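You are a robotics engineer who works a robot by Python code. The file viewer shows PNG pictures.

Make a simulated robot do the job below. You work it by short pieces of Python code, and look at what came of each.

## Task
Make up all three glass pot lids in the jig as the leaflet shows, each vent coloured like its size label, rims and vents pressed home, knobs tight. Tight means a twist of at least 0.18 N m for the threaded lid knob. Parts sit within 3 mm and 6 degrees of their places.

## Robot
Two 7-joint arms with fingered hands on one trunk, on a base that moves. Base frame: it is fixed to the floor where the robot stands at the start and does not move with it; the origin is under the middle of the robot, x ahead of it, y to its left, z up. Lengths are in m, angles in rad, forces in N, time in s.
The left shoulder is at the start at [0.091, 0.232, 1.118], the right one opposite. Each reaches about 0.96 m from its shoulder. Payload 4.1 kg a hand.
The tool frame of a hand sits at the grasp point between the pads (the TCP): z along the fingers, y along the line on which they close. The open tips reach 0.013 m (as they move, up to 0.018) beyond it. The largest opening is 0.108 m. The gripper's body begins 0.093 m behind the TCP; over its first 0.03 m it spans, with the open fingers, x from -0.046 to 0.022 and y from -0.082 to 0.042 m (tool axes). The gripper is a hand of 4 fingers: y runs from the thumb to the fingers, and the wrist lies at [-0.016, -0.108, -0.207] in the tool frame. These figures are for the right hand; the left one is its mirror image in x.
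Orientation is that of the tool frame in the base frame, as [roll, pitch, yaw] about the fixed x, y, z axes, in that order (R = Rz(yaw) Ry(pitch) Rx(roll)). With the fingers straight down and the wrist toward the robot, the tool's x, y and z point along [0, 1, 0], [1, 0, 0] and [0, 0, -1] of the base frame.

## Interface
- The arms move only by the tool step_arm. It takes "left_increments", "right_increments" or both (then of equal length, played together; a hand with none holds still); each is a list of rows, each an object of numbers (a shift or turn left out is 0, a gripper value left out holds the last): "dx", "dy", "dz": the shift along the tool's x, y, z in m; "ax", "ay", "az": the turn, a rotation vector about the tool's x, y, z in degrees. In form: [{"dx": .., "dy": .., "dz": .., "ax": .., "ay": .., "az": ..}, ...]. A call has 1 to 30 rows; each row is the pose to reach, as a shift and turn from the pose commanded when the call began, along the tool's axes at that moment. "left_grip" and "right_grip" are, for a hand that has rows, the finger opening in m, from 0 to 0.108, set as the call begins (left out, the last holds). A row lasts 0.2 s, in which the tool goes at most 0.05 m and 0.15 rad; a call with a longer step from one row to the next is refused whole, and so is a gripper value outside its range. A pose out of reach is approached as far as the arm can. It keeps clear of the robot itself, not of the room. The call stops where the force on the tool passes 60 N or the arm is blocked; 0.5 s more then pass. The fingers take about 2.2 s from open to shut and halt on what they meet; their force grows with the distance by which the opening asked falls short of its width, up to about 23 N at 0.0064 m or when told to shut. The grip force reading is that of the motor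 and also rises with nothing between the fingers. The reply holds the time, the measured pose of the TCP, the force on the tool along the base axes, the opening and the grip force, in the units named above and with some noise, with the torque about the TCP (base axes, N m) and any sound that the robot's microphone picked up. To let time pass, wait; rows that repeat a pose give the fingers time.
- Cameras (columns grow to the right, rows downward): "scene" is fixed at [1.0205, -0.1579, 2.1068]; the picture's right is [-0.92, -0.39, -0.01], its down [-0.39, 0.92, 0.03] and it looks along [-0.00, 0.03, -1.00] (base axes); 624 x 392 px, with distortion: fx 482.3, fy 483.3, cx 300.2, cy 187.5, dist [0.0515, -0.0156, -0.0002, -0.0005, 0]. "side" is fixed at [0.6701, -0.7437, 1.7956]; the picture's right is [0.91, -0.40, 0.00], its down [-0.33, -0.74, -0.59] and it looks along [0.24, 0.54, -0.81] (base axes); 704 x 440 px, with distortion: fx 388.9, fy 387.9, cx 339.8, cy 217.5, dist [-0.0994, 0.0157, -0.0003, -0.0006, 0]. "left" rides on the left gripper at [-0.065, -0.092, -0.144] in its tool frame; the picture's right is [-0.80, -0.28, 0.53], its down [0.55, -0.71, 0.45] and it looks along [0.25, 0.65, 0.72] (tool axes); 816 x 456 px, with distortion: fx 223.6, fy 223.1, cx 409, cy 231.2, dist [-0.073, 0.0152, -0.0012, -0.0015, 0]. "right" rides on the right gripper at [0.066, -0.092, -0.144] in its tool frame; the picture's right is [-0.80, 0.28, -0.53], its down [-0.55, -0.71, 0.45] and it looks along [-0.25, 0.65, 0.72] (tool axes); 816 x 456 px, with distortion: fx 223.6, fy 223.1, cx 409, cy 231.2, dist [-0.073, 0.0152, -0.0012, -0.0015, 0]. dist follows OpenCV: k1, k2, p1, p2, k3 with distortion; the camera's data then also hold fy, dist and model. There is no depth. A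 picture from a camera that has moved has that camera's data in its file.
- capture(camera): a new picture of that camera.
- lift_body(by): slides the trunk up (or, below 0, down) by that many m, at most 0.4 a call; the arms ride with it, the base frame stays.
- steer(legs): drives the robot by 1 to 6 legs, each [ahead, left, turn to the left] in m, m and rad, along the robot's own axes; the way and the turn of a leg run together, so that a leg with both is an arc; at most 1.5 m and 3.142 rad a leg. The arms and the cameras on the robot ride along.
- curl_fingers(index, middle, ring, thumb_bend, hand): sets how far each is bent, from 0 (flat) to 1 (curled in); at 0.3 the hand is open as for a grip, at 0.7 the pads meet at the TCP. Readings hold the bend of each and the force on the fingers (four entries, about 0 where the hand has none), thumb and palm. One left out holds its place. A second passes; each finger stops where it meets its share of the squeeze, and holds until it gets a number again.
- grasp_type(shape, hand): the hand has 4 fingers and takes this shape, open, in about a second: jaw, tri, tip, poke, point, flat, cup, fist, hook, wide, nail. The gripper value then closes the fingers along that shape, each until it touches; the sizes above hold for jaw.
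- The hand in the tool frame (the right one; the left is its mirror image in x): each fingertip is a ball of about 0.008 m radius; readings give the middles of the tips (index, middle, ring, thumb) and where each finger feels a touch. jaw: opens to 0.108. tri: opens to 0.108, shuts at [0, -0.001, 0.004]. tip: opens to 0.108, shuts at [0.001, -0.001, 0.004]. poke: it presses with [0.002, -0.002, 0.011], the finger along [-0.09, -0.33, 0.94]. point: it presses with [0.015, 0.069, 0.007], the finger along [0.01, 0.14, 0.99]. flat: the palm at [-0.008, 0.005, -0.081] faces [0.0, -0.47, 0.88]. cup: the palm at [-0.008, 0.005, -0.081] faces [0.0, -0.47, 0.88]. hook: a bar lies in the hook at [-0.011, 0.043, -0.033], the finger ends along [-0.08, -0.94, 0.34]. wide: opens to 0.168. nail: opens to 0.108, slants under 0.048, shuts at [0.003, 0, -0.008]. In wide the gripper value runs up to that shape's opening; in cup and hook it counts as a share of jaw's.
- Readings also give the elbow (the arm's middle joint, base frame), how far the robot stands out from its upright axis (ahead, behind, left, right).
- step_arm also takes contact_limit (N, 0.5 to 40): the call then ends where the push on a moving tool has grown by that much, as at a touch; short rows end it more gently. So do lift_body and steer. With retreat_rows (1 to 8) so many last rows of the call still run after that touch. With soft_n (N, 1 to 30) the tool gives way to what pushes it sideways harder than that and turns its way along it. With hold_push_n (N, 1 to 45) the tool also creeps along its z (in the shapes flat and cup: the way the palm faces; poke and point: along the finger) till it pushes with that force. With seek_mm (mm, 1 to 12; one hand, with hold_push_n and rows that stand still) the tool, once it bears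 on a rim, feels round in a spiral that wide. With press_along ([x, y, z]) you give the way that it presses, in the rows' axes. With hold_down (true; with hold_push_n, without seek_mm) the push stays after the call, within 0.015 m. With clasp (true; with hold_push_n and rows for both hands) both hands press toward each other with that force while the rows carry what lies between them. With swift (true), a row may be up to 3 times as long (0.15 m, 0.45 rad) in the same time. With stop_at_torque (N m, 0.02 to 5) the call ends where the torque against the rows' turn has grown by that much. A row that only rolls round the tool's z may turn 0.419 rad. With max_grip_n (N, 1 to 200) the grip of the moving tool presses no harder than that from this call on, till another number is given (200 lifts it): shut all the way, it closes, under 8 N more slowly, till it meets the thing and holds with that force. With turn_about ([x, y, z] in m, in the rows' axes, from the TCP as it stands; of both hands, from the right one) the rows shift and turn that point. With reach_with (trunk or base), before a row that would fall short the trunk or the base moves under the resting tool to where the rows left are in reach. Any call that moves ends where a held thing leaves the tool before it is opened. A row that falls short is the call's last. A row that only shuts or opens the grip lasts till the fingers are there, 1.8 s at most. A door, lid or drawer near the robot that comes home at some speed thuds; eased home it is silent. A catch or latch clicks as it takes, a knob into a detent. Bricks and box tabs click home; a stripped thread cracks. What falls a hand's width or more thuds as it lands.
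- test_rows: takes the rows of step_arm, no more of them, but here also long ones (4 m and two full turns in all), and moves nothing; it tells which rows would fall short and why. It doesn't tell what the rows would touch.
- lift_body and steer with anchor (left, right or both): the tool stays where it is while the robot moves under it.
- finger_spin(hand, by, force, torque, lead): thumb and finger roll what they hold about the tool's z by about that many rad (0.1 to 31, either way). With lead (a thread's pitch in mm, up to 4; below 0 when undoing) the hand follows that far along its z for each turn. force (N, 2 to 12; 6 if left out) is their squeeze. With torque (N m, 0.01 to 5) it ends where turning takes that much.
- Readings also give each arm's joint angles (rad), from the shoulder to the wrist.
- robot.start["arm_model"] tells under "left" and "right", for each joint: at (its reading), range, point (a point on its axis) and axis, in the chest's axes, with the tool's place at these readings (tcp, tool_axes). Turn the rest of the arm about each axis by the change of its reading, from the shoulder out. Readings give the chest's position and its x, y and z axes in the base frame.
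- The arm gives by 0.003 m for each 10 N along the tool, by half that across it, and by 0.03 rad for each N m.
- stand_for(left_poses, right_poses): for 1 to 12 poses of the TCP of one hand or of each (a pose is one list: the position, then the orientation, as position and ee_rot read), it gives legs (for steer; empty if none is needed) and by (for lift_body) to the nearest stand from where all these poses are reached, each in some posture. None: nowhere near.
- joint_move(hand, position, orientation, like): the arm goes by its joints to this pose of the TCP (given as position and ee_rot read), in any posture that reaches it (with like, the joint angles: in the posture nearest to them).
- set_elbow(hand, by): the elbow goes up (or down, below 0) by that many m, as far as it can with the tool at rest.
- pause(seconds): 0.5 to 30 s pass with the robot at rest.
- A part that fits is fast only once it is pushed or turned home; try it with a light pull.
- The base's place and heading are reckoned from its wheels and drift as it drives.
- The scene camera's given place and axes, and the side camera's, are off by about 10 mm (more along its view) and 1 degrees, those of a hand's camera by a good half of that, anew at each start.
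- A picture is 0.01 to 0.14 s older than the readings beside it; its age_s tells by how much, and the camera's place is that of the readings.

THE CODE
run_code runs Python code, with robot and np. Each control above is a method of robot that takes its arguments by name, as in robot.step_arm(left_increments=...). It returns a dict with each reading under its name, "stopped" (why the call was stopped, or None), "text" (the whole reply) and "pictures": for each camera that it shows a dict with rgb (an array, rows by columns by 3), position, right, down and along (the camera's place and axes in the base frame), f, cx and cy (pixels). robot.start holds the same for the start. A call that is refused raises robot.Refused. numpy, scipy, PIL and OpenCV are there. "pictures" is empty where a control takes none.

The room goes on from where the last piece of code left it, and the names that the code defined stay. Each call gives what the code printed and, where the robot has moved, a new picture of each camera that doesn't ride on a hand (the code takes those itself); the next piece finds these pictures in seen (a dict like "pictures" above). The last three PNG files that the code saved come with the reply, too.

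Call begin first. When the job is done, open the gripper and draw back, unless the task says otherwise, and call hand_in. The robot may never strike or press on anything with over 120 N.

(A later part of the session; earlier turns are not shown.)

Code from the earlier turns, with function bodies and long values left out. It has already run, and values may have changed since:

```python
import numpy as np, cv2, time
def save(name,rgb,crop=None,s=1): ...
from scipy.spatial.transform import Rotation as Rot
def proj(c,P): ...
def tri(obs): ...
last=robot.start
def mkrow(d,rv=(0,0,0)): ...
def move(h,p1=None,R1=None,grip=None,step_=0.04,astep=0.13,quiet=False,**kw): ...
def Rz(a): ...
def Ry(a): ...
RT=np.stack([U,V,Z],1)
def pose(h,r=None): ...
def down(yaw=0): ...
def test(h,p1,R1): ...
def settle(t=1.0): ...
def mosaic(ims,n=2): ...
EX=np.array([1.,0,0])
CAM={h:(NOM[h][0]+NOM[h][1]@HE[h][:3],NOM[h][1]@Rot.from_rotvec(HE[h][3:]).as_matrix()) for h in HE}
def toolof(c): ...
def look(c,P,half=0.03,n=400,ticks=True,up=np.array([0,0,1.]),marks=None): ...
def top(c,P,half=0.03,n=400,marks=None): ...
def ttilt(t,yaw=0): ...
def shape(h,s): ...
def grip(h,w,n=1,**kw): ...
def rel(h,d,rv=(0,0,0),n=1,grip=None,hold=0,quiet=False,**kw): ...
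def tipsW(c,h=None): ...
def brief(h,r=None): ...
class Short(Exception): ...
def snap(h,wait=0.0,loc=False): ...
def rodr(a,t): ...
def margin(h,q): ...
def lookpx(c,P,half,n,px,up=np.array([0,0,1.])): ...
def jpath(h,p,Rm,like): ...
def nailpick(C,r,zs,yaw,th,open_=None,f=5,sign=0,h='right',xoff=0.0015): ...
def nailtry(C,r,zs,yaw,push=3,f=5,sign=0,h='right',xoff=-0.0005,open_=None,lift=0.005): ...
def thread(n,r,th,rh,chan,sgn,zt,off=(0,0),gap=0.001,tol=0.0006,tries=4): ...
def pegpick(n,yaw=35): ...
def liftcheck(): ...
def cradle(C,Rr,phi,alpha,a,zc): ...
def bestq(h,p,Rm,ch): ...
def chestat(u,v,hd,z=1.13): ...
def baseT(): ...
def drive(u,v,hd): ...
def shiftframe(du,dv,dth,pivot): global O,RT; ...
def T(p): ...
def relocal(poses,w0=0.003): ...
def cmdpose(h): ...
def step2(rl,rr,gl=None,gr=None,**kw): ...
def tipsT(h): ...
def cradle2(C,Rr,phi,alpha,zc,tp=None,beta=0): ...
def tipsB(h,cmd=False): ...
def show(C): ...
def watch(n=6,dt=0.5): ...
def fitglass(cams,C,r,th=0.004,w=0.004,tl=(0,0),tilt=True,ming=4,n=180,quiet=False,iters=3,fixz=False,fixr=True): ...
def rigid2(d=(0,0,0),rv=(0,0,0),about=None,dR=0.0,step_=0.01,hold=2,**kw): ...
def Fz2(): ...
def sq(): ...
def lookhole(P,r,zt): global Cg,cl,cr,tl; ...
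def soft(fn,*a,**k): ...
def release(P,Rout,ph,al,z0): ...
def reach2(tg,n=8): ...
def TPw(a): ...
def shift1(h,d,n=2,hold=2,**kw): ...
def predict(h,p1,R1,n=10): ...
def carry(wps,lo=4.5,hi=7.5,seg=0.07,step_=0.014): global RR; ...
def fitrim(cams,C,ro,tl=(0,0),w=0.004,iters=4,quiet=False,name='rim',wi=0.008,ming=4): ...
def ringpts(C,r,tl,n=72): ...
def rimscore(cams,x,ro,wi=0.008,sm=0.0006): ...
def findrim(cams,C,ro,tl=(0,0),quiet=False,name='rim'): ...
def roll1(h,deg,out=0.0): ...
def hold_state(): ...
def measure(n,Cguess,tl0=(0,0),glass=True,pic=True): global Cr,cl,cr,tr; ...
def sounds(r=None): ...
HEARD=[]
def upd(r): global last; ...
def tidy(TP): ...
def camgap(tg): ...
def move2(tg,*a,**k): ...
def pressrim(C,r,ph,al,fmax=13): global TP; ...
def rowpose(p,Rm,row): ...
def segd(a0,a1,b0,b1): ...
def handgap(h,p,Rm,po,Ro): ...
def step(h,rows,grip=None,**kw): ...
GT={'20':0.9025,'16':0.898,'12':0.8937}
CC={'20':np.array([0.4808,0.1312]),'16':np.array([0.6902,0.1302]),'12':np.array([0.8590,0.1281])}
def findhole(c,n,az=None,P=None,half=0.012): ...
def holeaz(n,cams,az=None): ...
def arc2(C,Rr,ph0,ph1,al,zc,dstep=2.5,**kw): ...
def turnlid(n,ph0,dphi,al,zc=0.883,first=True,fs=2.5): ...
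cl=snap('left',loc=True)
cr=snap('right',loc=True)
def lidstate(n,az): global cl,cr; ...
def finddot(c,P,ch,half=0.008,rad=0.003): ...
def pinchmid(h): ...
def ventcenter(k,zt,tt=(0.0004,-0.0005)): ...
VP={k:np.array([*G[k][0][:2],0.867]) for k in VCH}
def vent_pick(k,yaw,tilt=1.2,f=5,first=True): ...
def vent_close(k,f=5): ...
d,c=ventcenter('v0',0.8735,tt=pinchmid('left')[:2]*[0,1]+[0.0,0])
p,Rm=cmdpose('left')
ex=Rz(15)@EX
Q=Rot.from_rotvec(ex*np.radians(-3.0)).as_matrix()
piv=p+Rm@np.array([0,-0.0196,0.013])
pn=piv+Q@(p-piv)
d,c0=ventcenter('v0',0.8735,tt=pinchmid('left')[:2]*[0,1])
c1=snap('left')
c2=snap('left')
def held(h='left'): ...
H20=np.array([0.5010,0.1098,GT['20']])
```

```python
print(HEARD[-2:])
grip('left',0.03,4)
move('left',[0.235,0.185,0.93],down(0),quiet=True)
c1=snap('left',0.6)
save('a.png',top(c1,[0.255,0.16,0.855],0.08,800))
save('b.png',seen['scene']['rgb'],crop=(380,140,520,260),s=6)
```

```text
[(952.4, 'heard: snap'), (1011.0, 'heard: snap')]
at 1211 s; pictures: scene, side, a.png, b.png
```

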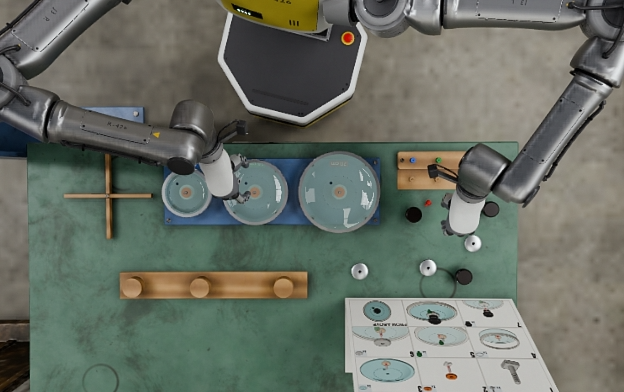

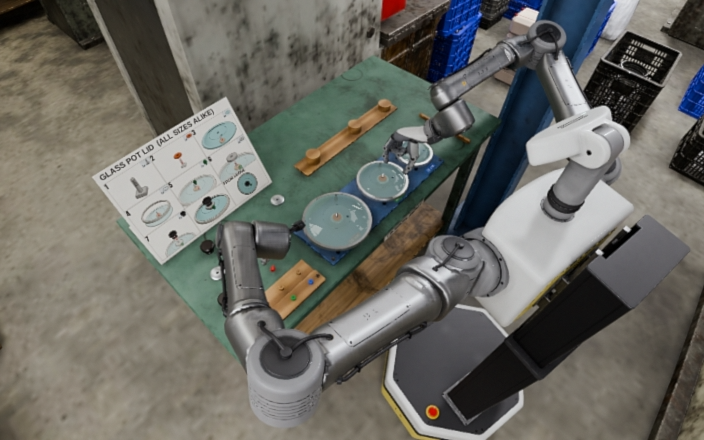

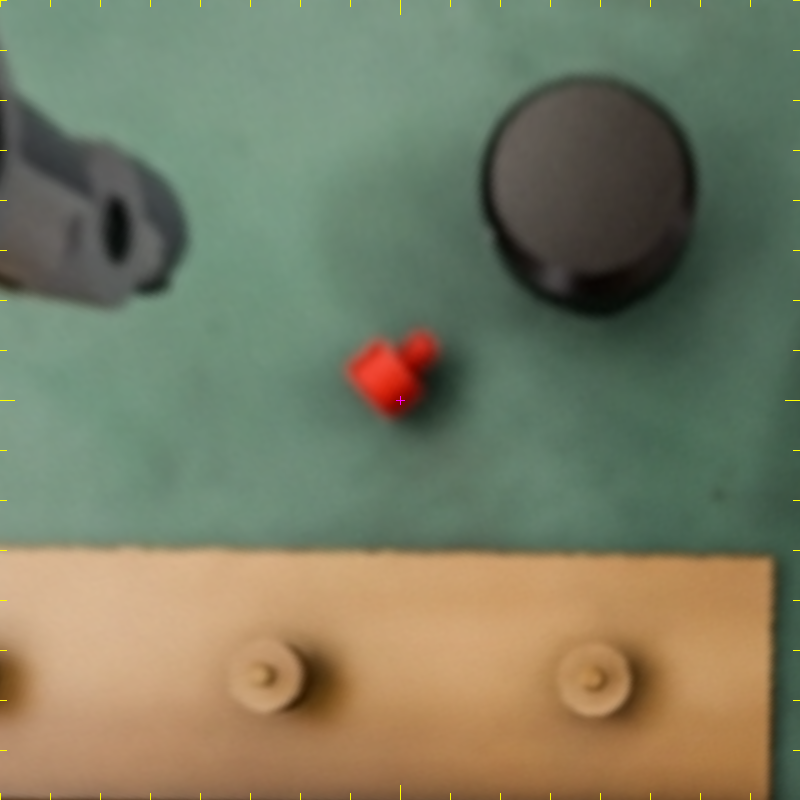

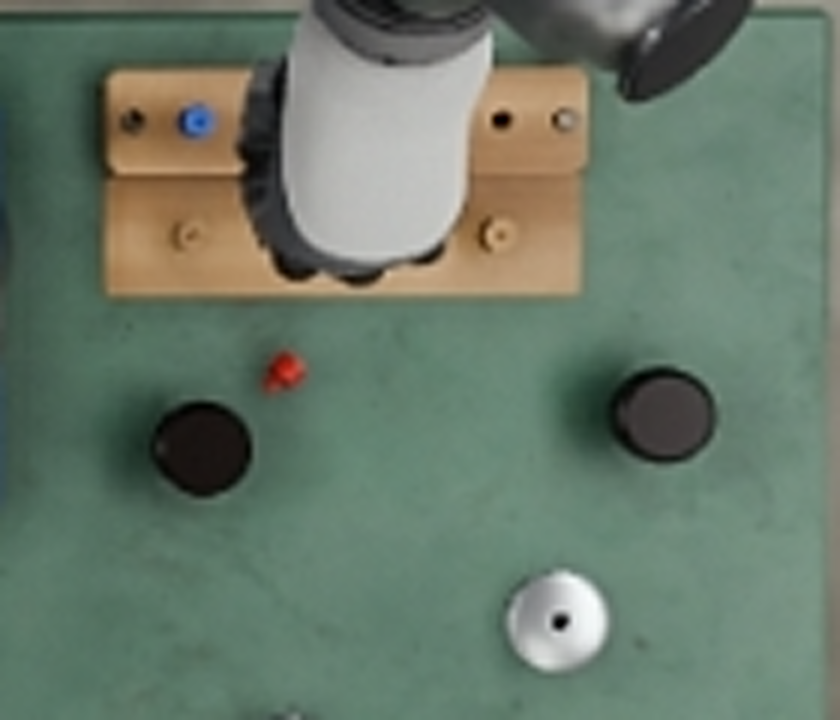

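```python
move('left',[0.36,0.14,0.99],down(-10),quiet=True)
move('right',[0.86,0.10,0.985],Rz(-10)@Ry(10)@down(0),quiet=True)
pc=pose('right')[0]+pose('right')[1]@CAM['right'][0]
Rl=Rz(-40)@Ry(-32)@down(0); Pt=pc-Rl[:,0]*(-0.135)
print(pc,Pt,Rl[:,0],handgap('left',Pt,Rl,*pose('right')),test('left',Pt,Rl)[:200])
```

```text
[0.8115 0.0202 1.1377] [0.7238 0.0938 1.0661] [-0.6496  0.5451 -0.5299] 0.08635430563350707 every row is in reach
left fingertips at the last pose, as now bent (base frame): [[1.185, -0.054, 1.06], [1.142, -0.07, 1.102], [1.122, -0.068, 1.1], [1.17, -0.098, 1.06]]
at 1214 s; pictures: scene, side
```

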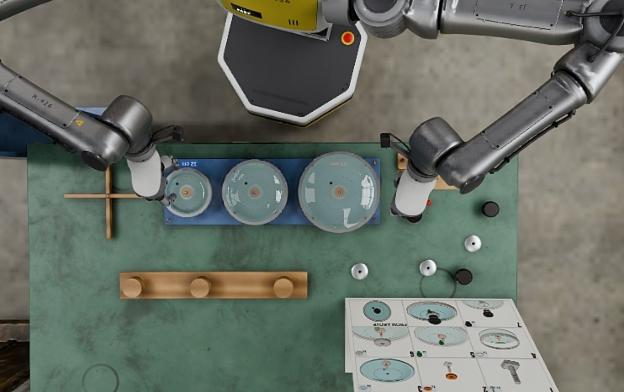

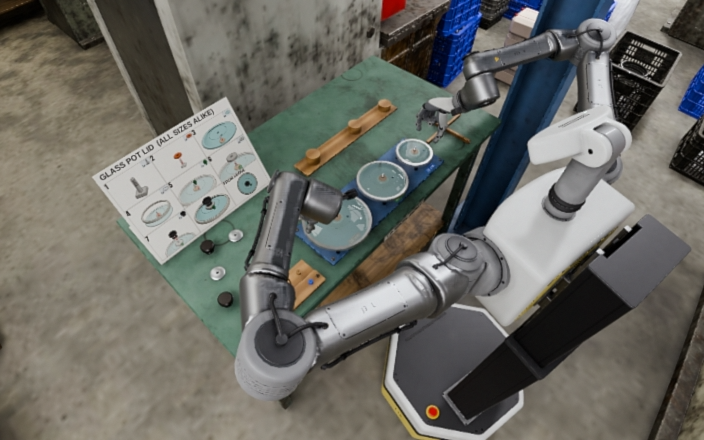

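```python
Pt=pc+Rl[:,0]*0.11
print(handgap('left',Pt,Rl,*pose('right')))
move('left',Pt-[0.08,0,0],Rl,quiet=True); move('left',Pt,Rl,quiet=True,step_=0.015,contact_limit=5)
ims=[];SH={}
for s in('tip','tri','nail'):
    shape('left',s); grip('left',0.011,6,max_grip_n=200); c=snap('right',0.6); p,Rm=pose('left')
    ft=np.array(last['left_fingertips']); SH[s]=(c,p,Rm,ft); print(s,ft,last['left_gripper_width'],last['left_bend'])
    ims.append(look(c,p,0.035,600,up=-Rm[:,2],marks=p+ft[[0,3]]@Rm.T))
save('a.png',mosaic(ims,3))
```

```text
0.061628475684204785
tip [[-0.0008  0.013   0.0033]
 [ 0.009  -0.0033 -0.0507]
 [ 0.0269 -0.0078 -0.0592]
 [ 0.0001 -0.0141  0.0033]] 0.0121 [0.66, 0.93, 0.95, 0.65]
tri [[-0.009   0.0134  0.0047]
 [ 0.0089  0.0132  0.0031]
 [ 0.0269 -0.0078 -0.0592]
 [ 0.0009 -0.0139  0.0028]] 0.0103 [0.66, 0.66, 0.95, 0.66]
nail [[-0.002   0.0133 -0.0078]
 [ 0.0089 -0.0041 -0.0516]
 [ 0.0274 -0.0083 -0.0589]
 [-0.0011 -0.0139 -0.0089]] 0.0109 [0.72, 0.93, 0.95, 0.29]
at 1235 s; pictures: scene, side, a.png
```

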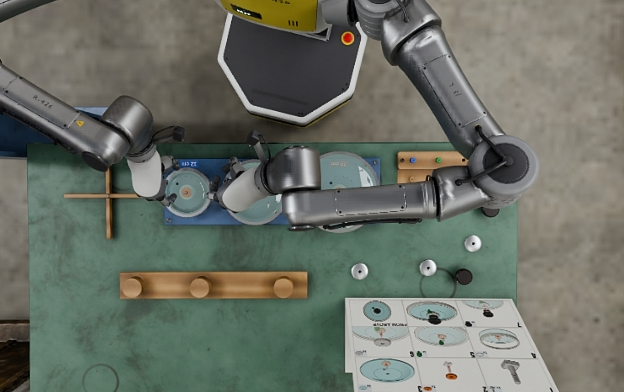

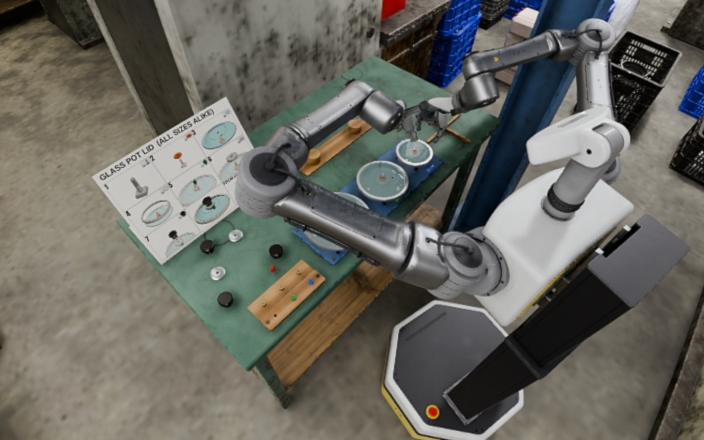

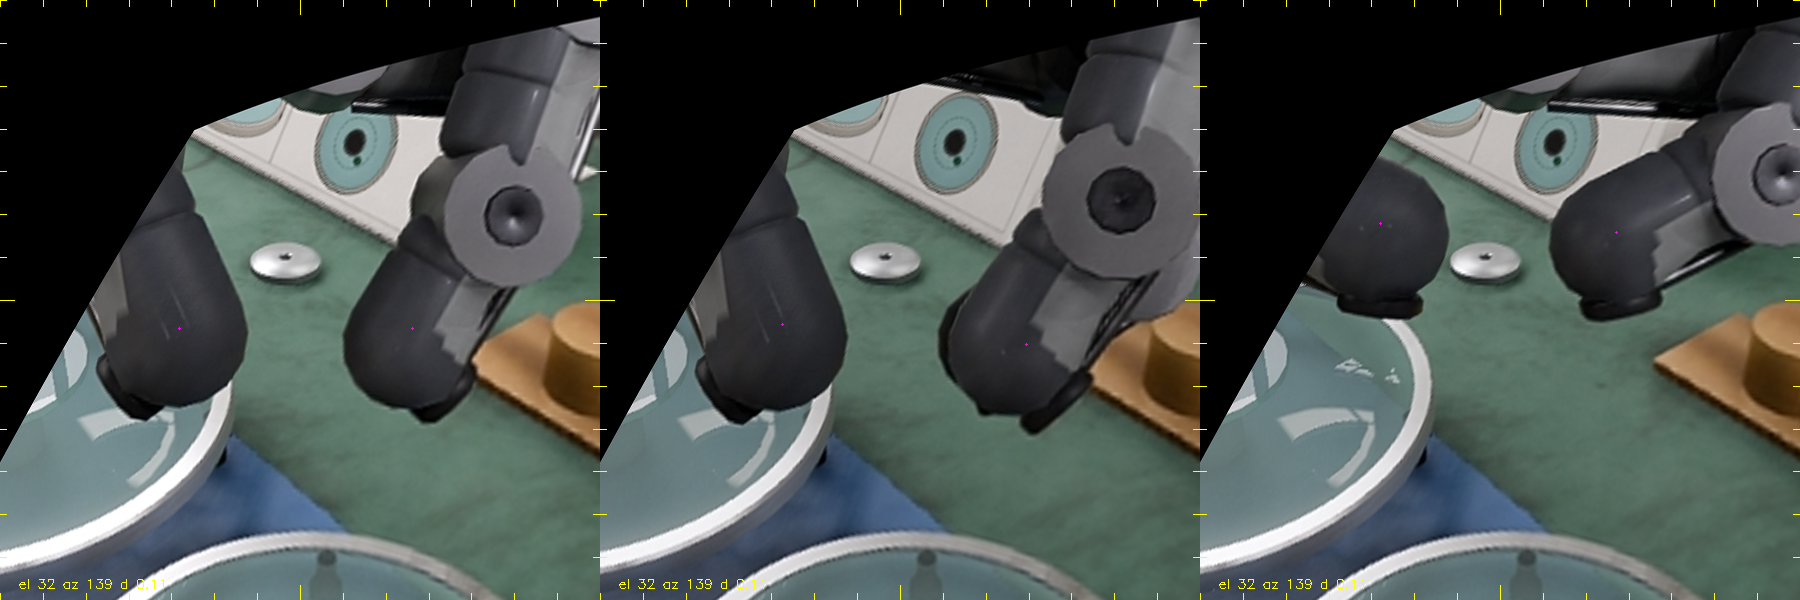

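```python
move('left',Pt-[0.10,0,0.0],Rl,quiet=True)
move('left',[0.42,0.10,0.99],down(-5),quiet=True)
grip('left',0.020,4)
k='v1'; VP['v1']=np.array([0.2293,0.0573,0.867]); VP['v2']=np.array([0.2934,0.0566,0.867])
move('left',[VP[k][0],VP[k][1],0.95],down(5),quiet=True)
move('left',[VP[k][0],VP[k][1],0.885],down(5),quiet=True)
NT=(-0.0015,-0.0003)
d,c=ventcenter(k,0.866,tt=NT)
rel('left',d,n=5,contact_limit=2,quiet=True)
for i in range(4):
    d,c=ventcenter(k,0.863,tt=NT)
    if np.linalg.norm(d[:2])<0.0008 and i>0: break
    rel('left',d*[0.7,0.7,0.7],hold=1,quiet=True,contact_limit=2)
step('left',[mkrow((0,0,0))]*8,hold_push_n=1.5);brief('left');print(last['left_finger forces'],last['left_touch'],tipsT('left'))
d,c0=ventcenter(k,0.863,tt=NT); print(toolof(c0)[0])
save('a.png',mosaic([look(q,VP[k],0.03,600,marks=tipsW(q)[[0,3]]) for q in(c,c0)],2))
```

```text
dot [0.2287 0.0568 0.867 ] -9.5 offset [ -4.5  -2.2 -16.2]
dot [0.2274 0.0583 0.867 ] -11.0 offset [ 0.9  0.  -3.2]
dot [0.229  0.0572 0.867 ] -13.5 offset [ 1.5 -0.8 -0.7]
dot [0.2289 0.0566 0.867 ] -10.7 offset [ 1.2 -1.1  0.3]
dot [0.2284 0.0582 0.867 ] -11.3 offset [-0.2  1.  -1.4]
left t 1251.5 p [0.227  0.0585 0.8617] ori [-0.15  0.23  4.98] F [-0.9 -0.3  2. ] T [ 0.03 -0.02  0.  ] w 0.019 gf 0.1 stop  stops so far: 1, the hardest at 73 N
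[1.6, 0.0, 0.0, 0.0, 0.0, 0.0] [[-0.0057, 0.0154, 0.0016], None, None, None] (array([-0.0018,  0.0176, -0.0081]), array([-0.0006, -0.0182, -0.0099]))
dot [0.2288 0.0576 0.867 ] -11.2 offset [-0.7 -0.5  1.1]
[0.228  0.0583 0.8619]
at 1252 s; pictures: scene, side, a.png
```

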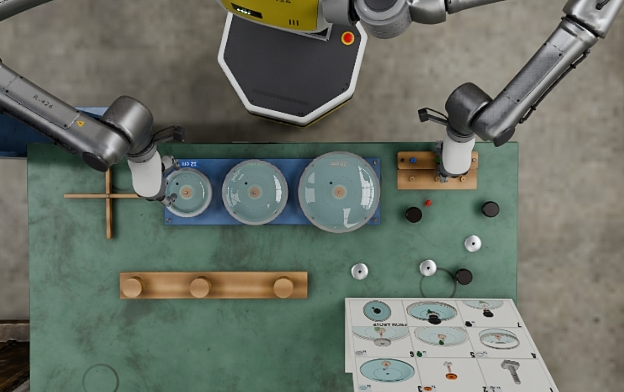

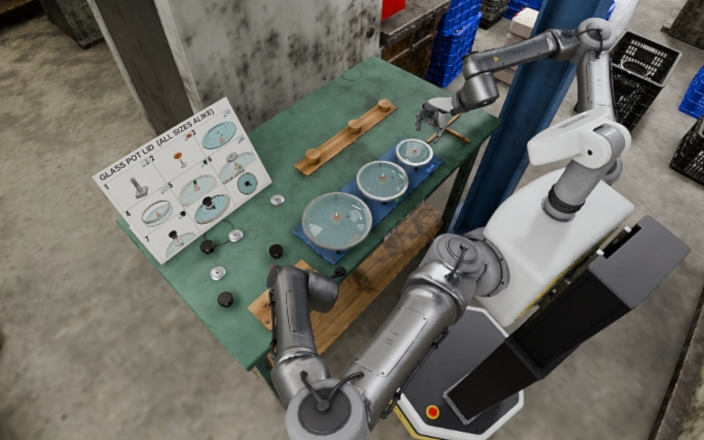

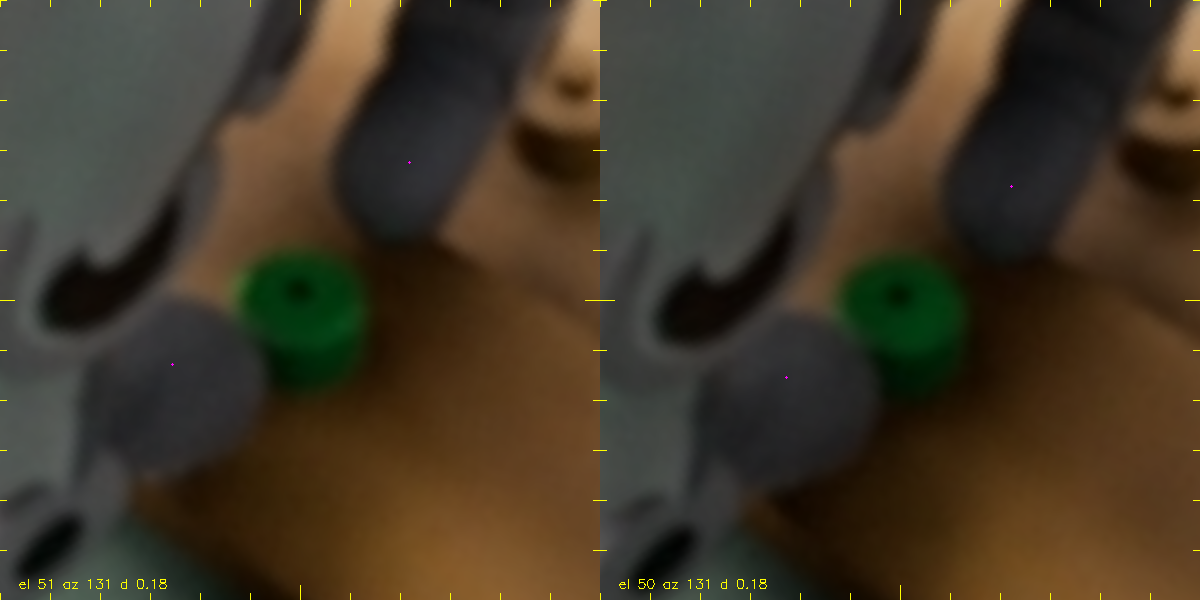

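```python
rel('left',[-0.0004,-0.0003,0.0027],n=2,hold=1,quiet=True)
d,c0=ventcenter(k,0.8645,tt=NT)
step('left',[mkrow((0,0,0))]*6,0.0,max_grip_n=8);brief('left');held();print(tipsT('left'))
c1=snap('left',0.5); held()
rel('left',[0,0,0.003],n=2,hold=2,quiet=True); held(); print(RT.T@np.array(last['left_mean force']))
c2=snap('left',1.0); held()
save('a.png',mosaic([look(q,VP[k],0.025,500,marks=tipsW(q)[[0,3]]) for q in(c0,c1,c2)],3))
```

```text
dot [0.2287 0.0574 0.867 ] -12.8 offset [ 0.3 -0.1  1.3]
left t 1255.7 p [0.227  0.0572 0.8628] ori [-0.32  0.23  4.86] F [-0.1 -0.7  2.3] T [-0.04 -0.    0.  ] w 0.0061 gf 8.1 stop  stops so far: 1, the hardest at 73 N
0.0061 [5.4, 0.0, 0.0, 0.0, 7.1, 0.1] [[-0.0027, 0.0061, -0.0046], None, None, [-0.0011, -0.0058, -0.0025]]
(array([-0.0028,  0.01  , -0.0078]), array([-0.002 , -0.0115, -0.0093]))
0.0067 [5.8, 0.1, 0.0, 0.0, 7.7, 0.0] [[-0.0023, 0.0056, -0.0045], None, None, [-0.0012, -0.006, -0.0022]]
0.0057 [5.1, 0.0, 0.1, 0.0, 6.6, 0.0] [[-0.0014, 0.0057, -0.005], None, None, [-0.0009, -0.0058, -0.0016]]
[-0.2502 -0.8612  0.17  ]
0.0057 [5.1, 0.0, 0.1, 0.1, 6.6, 0.0] [[-0.0013, 0.0057, -0.0048], None, None, [-0.0014, -0.0066, -0.0018]]
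at 1259 s; pictures: scene, side, a.png
```

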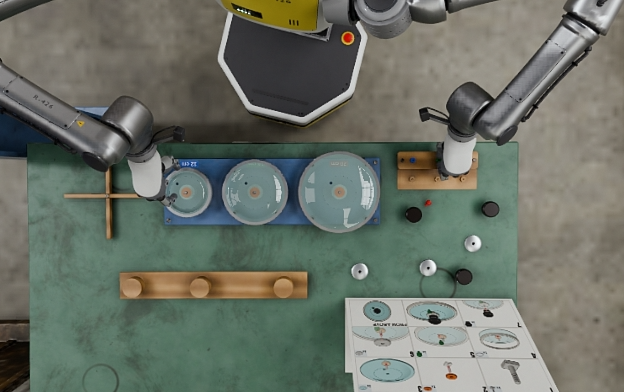

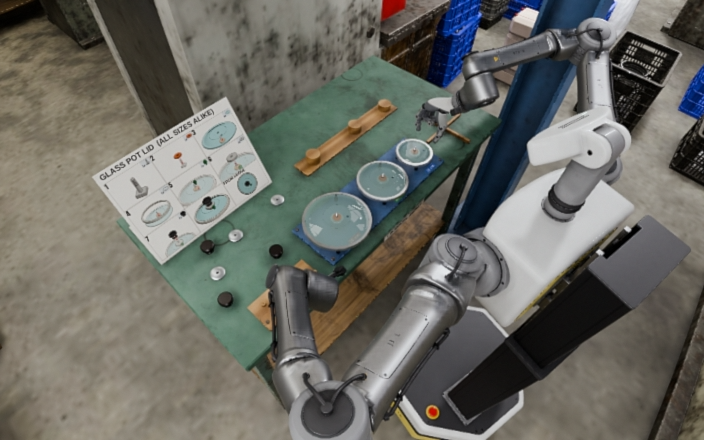

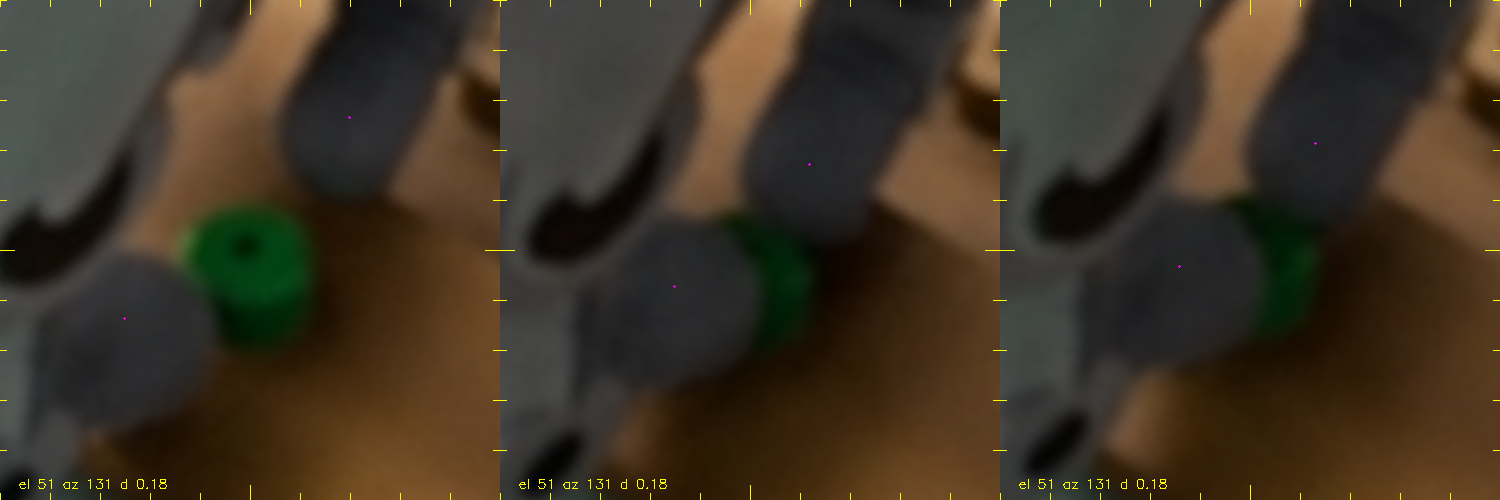

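```python
def tz(h='left'):
    t=last[h+'_touch']; return np.array([np.nan if t[q] is None else t[q][2] for q in(0,3)])
def extract(nsteps=5,tol=0.002):
    t0=tz(); w0=last['left_gripper_width']
    for i in range(nsteps):
        F=RT.T@np.array(last['left_mean force']); lat=np.where(np.abs(F[:2])>0.6,F[:2]*0.0004,0)
        rel('left',[lat[0],lat[1],0.002],n=1,hold=3,quiet=True); print((RT.T@np.array(last['left_mean force'])).round(1),end=' '); held()
        if not np.all(np.abs(tz()-t0)<tol) or last['left_gripper_width']<w0-0.003: print('contacts moved'); return False
    return True
if extract(4):
    for i in range(4): settle(1.5); held()
c2=snap('left')
save('a.png',look(c2,VP[k]+[0,0,0.008],0.025,600,marks=tipsW(c2)[[0,3]])); brief('left')
```

```text
[-0.  -0.   0.1] 0.0056 [5.9, 0.1, 0.1, 0.0, 6.1, 0.1] [[-0.0026, 0.0067, -0.0049], None, None, [-0.0011, -0.0057, -0.0017]]
[ 0.2  0.1 -0. ] 0.0062 [6.0, 0.1, 0.1, 0.0, 6.1, 0.0] [[-0.0013, 0.006, -0.0048], None, None, [-0.0012, -0.0064, -0.0023]]
[ 0.2 -0.1 -0.3] 0.0066 [6.2, 0.1, 0.0, 0.0, 6.2, 0.0] [[-0.0016, 0.0064, -0.0047], None, None, [-0.0016, -0.0061, -0.0021]]
[-0.1 -0.   0.1] 0.0073 [6.5, 0.1, 0.0, 0.1, 6.5, 0.1] [[-0.0017, 0.006, -0.005], None, None, [-0.0005, -0.0063, -0.0019]]
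0.0071 [6.5, 0.0, 0.0, 0.0, 6.5, 0.0] [[-0.0021, 0.0055, -0.0053], None, None, [-0.0013, -0.0061, -0.0015]]
0.007 [5.7, 0.0, 0.0, 0.1, 5.9, 0.0] [[-0.0018, 0.0064, -0.0051], None, None, [-0.0018, -0.0053, -0.0022]]
0.0071 [5.6, 0.0, 0.0, 0.0, 6.0, 0.0] [[-0.0026, 0.0059, -0.0045], None, None, [-0.0011, -0.0056, -0.0019]]
0.0069 [5.7, 0.0, 0.1, 0.0, 6.2, 0.0] [[-0.002, 0.0068, -0.004], None, None, [-0.0011, -0.006, -0.0014]]
left t 1269.7 p [0.2275 0.0572 0.874 ] ori [-0.26  0.23  4.86] F [-0.8  0.   0. ] T [ 0.02 -0.02  0.01] w 0.0069 gf 8.2 stop  stops so far: 1, the hardest at 73 N
at 1270 s; pictures: scene, side, a.png
```

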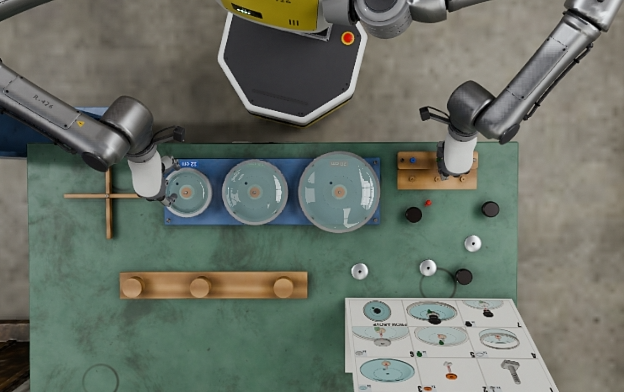

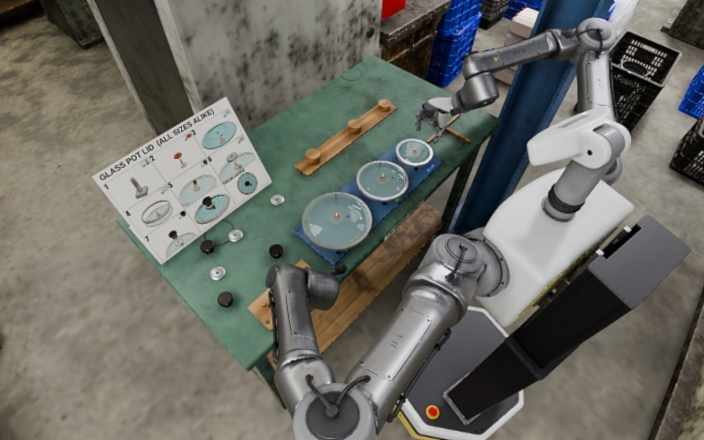

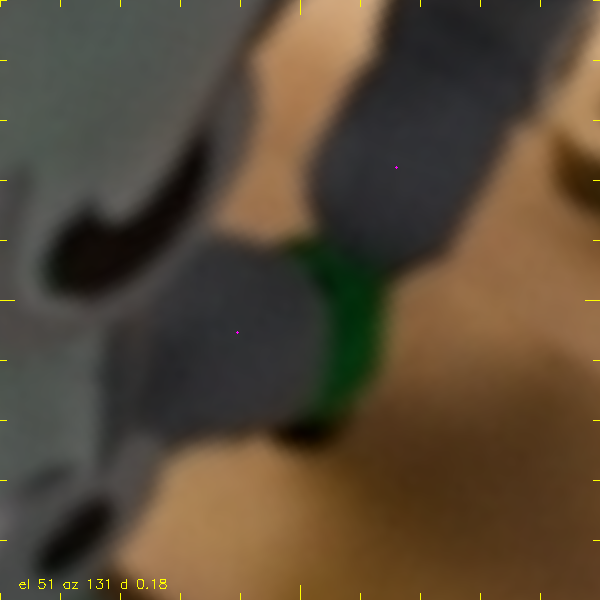

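```python
def check(t0,tol=0.002):
    held()
    if not np.all(np.abs(tz()-t0)<tol): raise Short('contacts moved')
t0=np.array([-0.0048,-0.0019])
move('right',[0.91,0.15,0.94],Rz(0)@Ry(25)@down(0),quiet=True)
rel('left',[0.02,0.05,0.03],n=5,quiet=True); check(t0)
move('left',[0.36,0.16,0.925],down(-5),quiet=True,step_=0.025); check(t0)
move('left',[0.60,0.175,0.928],down(-12),quiet=True,step_=0.025); check(t0)
move('left',[0.735,0.165,0.928],down(-15),quiet=True,step_=0.025); check(t0)
H16=np.array([0.7110,0.1080,GT['16']])
move('left',[H16[0]-0.0015,H16[1],0.921],down(-15),quiet=True,step_=0.015); check(t0)
cl=snap('left',0.5,loc=True);cr=snap('right',loc=True)
p,Rm=toolof(cl); Vt=p+Rm@np.array([-0.0016,0,0.011]); print(p,Vt)
save('a.png',mosaic([look(c,H16+[0,0,0.01],0.025,700,marks=[Vt,H16]) for c in(cl,cr)]))
```

```text
0.0065 [4.9, 0.0, 0.0, 0.0, 5.7, 0.1] [[-0.002, 0.0072, -0.0037], None, None, [-0.0003, -0.0063, -0.0004]]
0.0065 [6.0, 0.1, 0.0, 0.0, 6.3, 0.0] [[-0.0024, 0.0063, -0.0043], None, None, [0.0002, -0.006, -0.0006]]
0.0056 [5.5, 0.0, 0.1, 0.0, 5.8, 0.0] [[-0.0023, 0.0053, -0.0029], None, None, [0.0009, -0.0063, -0.0009]]
0.0051 [5.5, 0.0, 0.0, 0.0, 5.7, 0.1] [[-0.0018, 0.0064, -0.003], None, None, [-0.0002, -0.0055, -0.0014]]
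0.0045 [5.5, 0.0, 0.0, 0.0, 5.7, 0.0] [[-0.0022, 0.0055, -0.0032], None, None, [0.0004, -0.0058, -0.0007]]
loc left dp [ 0.4 -0.1  1. ] dr [ 0.02 -0.07  0.02] n 180 inl 103
loc right dp [-0.6  0.3 -0.4] dr [ 0.04 -0.02  0.09] n 163 inl 93
[0.7072 0.1078 0.9217] [0.7088 0.1074 0.9107]
at 1281 s; pictures: scene, side, a.png
```

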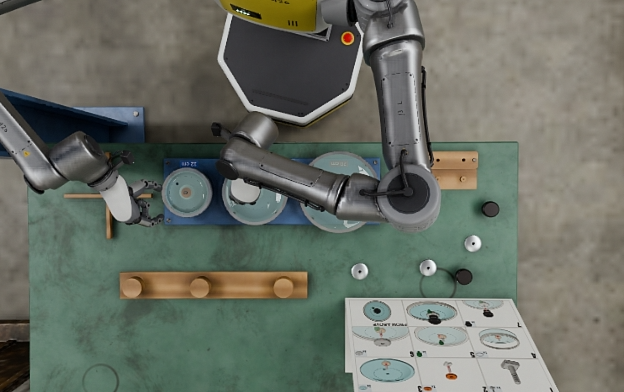

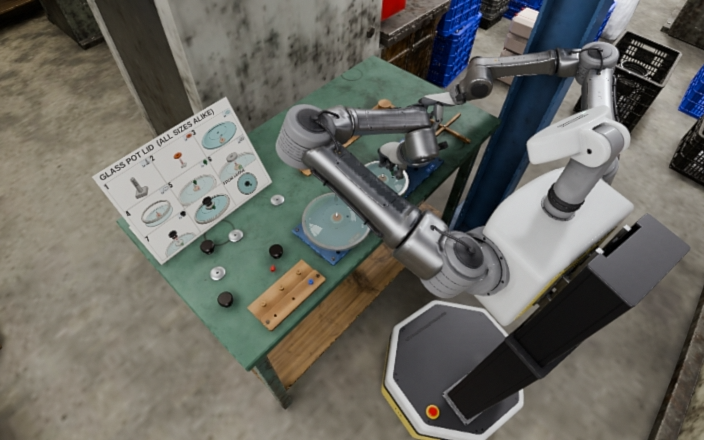

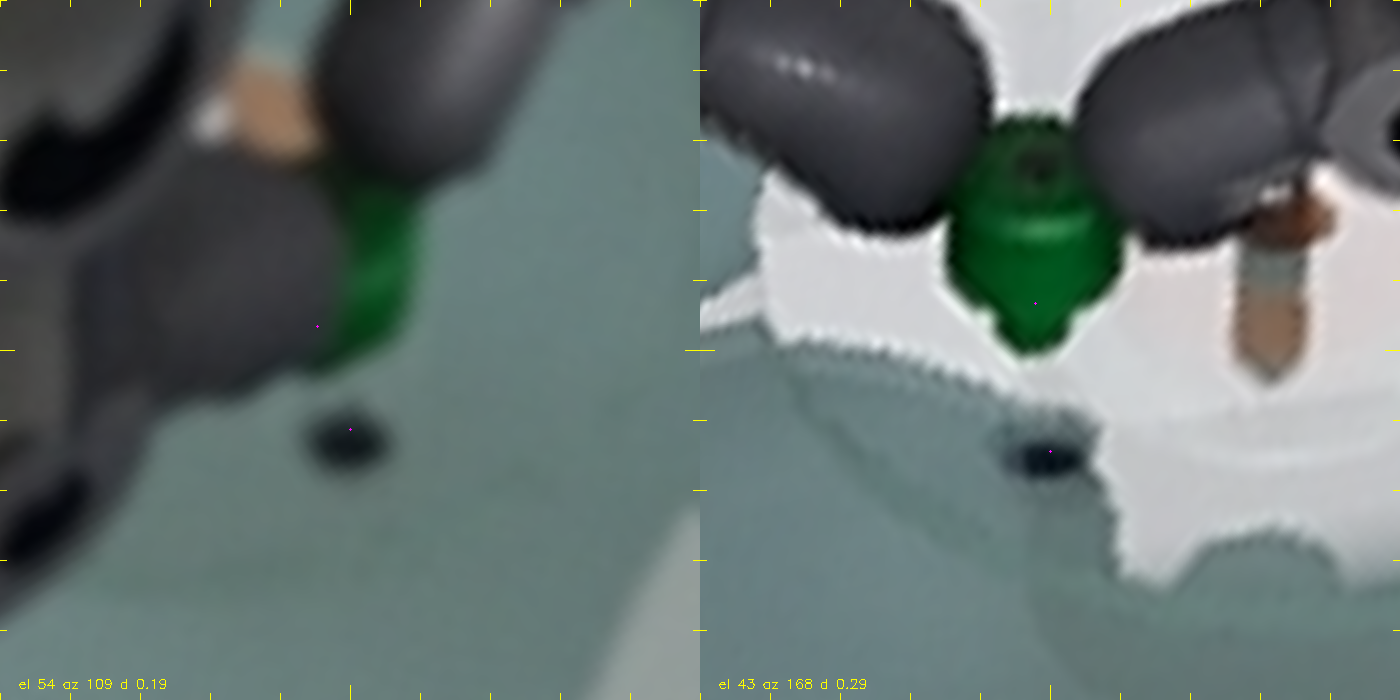

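```python
def lookv(H,zoff=0.004,half=0.018):
    global cl,cr
    cl=snap('left',0.5,loc=True);cr=snap('right',loc=True)
    p,Rm=toolof(cl); Vt=p+Rm@np.array([-0.0018,0,0.012]); print('tool',p,'tip',Vt,'off',((Vt-H)*1e3).round(1)); held()
    save('a.png',mosaic([look(c,H+[0,0,zoff],half,700,marks=[Vt,H]) for c in(cl,cr)]))
    return Vt
rel('left',[0.0016,0.0009,-0.008],n=4,hold=1,quiet=True,contact_limit=1.5)
Vt=lookv(H16)
```

```text
loc left dp [0.3 0.2 0.5] dr [ 0.03 -0.06  0.03] n 179 inl 99
loc right dp [-0.5  0.2 -0.3] dr [0.02 0.02 0.06] n 165 inl 81
tool [0.709  0.109  0.9128] tip [0.7108 0.1085 0.9008] off [-0.2  0.5  2.8]
0.0052 [6.2, 0.0, 0.1, 0.1, 6.2, 0.0] [[-0.0023, 0.0055, -0.0027], None, None, [-0.0001, -0.006, -0.0002]]
at 1283 s; pictures: scene, side, a.png
```

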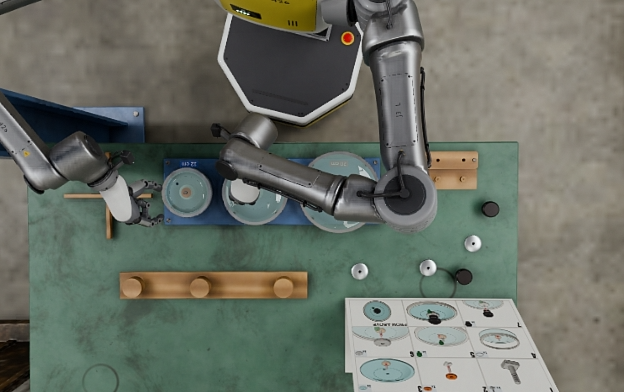

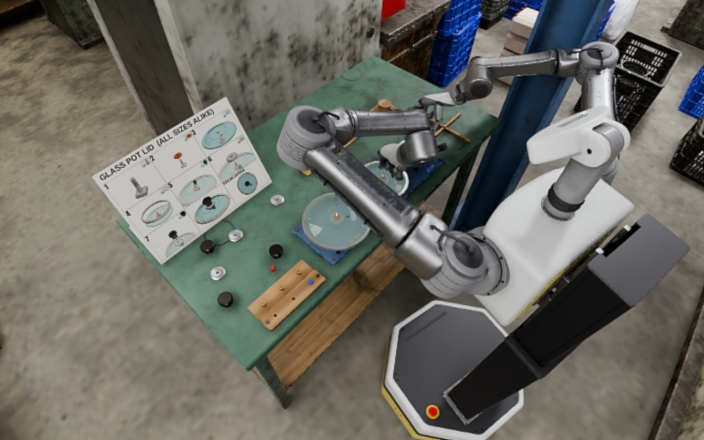

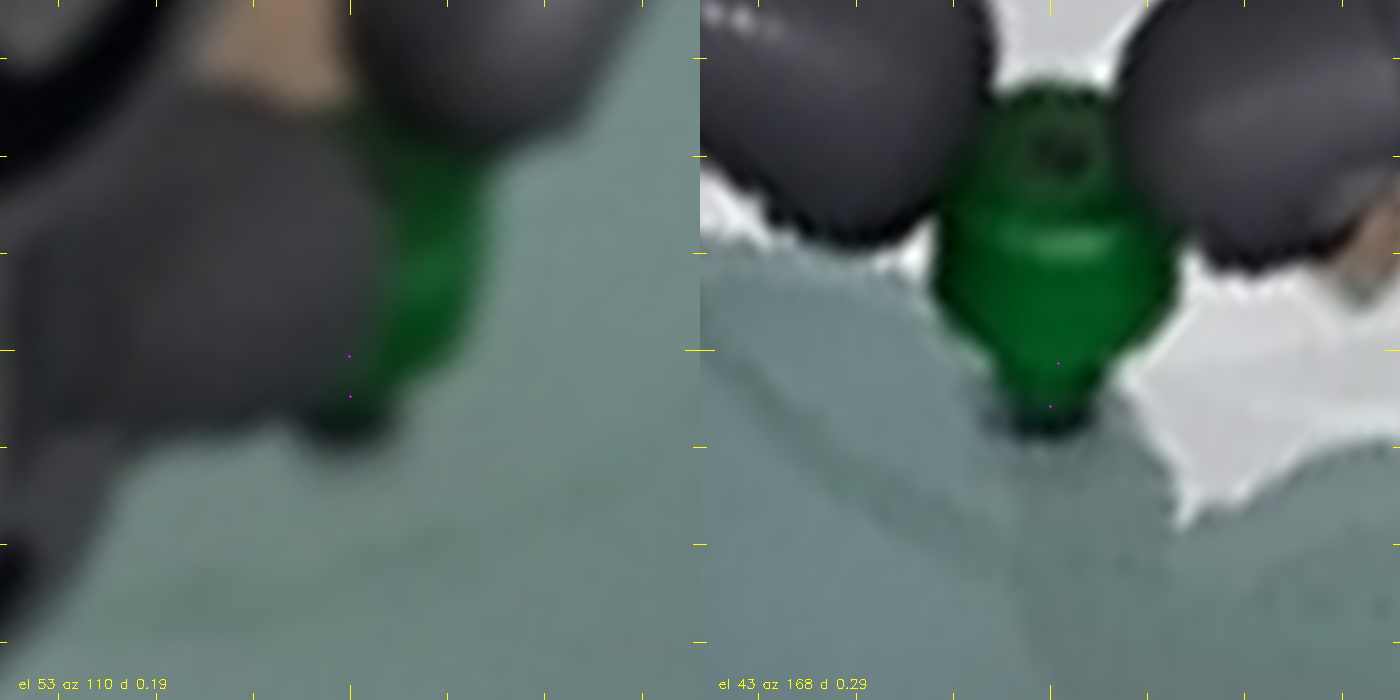

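```python
rel('left',[0,-0.0003,-0.012],n=10,hold=0,contact_limit=2.0)
Vt=lookv(H16)
```

```text
>>> 1285.5 heard: snap
left t 1285.5 p [0.7103 0.1086 0.9047] ori [ -0.03   0.   -15.25] F [-1.2  1.  -0.8] T [-0.   -0.01  0.  ] w 0.0059 gf 7.9 stop stopped in row 8 (left hand): the force on the tool changed by as much as was asked; the commanded pose now li heard: snap stops so far: 1, the hardest at 73 N
loc left dp [0.1 0.1 1.1] dr [ 0.04 -0.09  0.05] n 176 inl 105
loc right dp [-0.5  0.4 -0.4] dr [ 0.01 -0.01  0.03] n 171 inl 89
tool [0.7101 0.1098 0.9052] tip [0.7118 0.1093 0.8932] off [ 0.8  1.3 -4.8]
0.0061 [5.9, 0.0, 0.0, 0.0, 6.4, 0.0] [[-0.0023, 0.0068, -0.0014], None, None, [-0.0005, -0.0056, -0.0013]]
at 1286 s; pictures: scene, side, a.png
```

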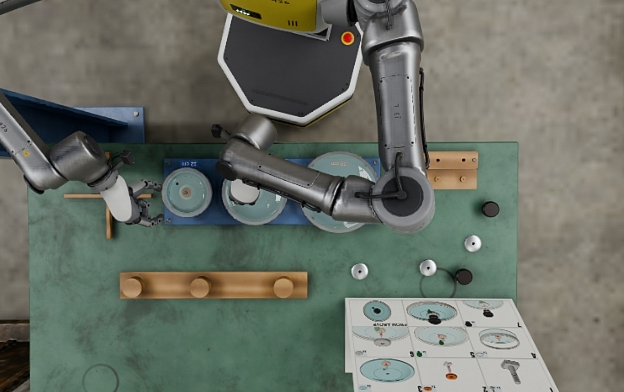

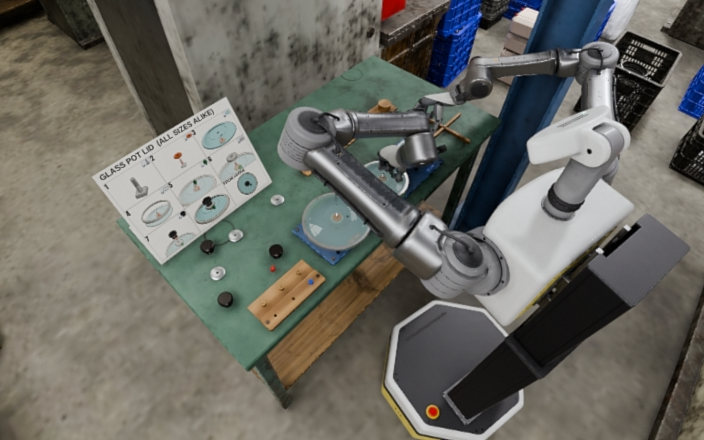

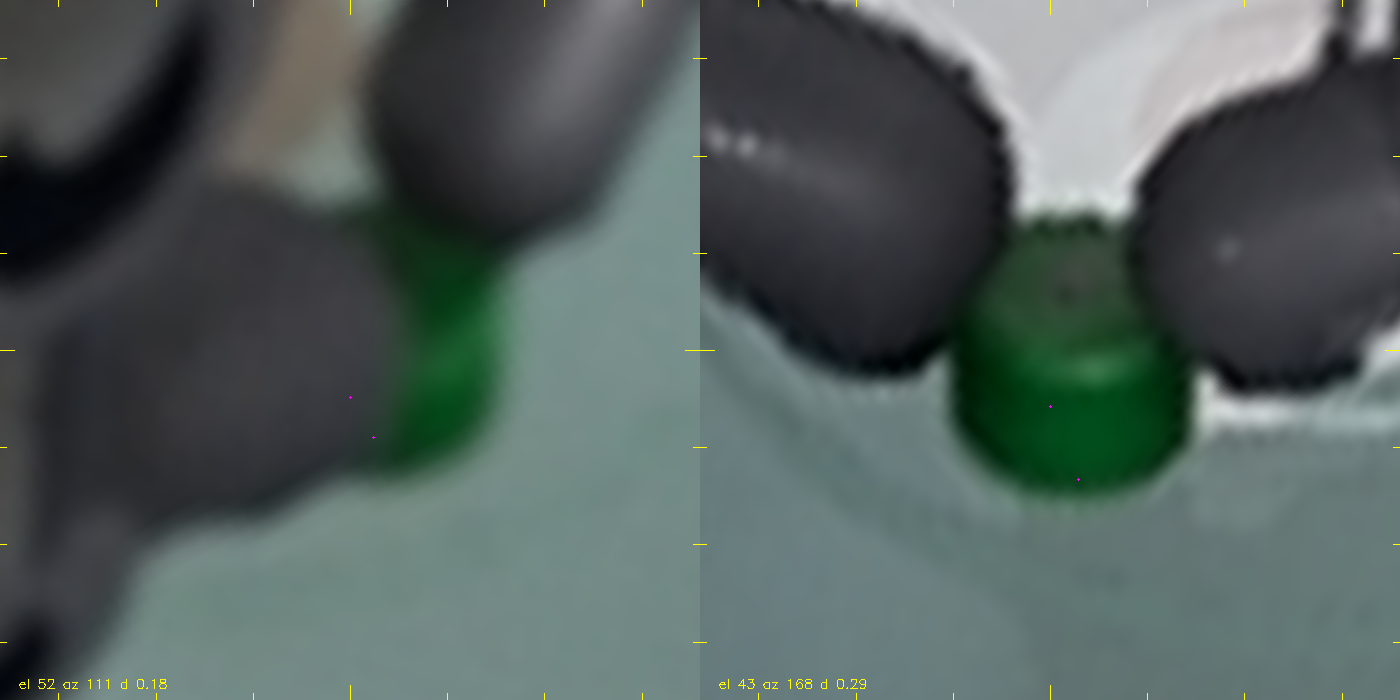

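```python
soft(step,'left',[mkrow((0,0,0))]*6,hold_push_n=5); brief('left'); held()
soft(step,'left',[mkrow((0,0,0))]*5,0.020)
rel('left',[0,0,0.022],n=4,quiet=True)
cl=snap('left',0.5,loc=True);cr=snap('right',loc=True)
obs=[(c,proj(c,finddot(c,H16+[0.0008,0.001,0.008],1)[0])) for c in(cl,cr)]; print(tri(obs))
save('a.png',mosaic([look(c,H16+[-0.008,0.008,0.004],0.04,700) for c in(cl,cr)]))
Cr,tr=fitrim([cl,cr],[*CC['16'],0.8868],0.082,w=0.002)
```

```text
left t 1287.7 p [0.7104 0.1098 0.9041] ori [  0.03   0.   -15.25] F [-0.9  0.2  4.7] T [ 0.01 -0.02  0.02] w 0.0056 gf 8.3 stop  stops so far: 1, the hardest at 73 N
0.0056 [7.8, 0.0, 0.0, 0.0, 7.2, 0.1] [[-0.002, 0.0063, -0.0024], None, None, [-0.0004, -0.0062, -0.0005]]
loc left dp [-0.5 -0.3  0.3] dr [ 0.   -0.05  0.02] n 183 inl 84
loc right dp [-0.5  0.2 -0.1] dr [ 0.02 -0.04  0.04] n 179 inl 105
(array([0.7129, 0.1083, 0.9081]), [0.0001, 0.0001])
rim [0.6907 0.1305 0.8877] tilt [ 0.01 -0.3 ] n 337 med 0.28
at 1292 s; pictures: scene, side, a.png
```

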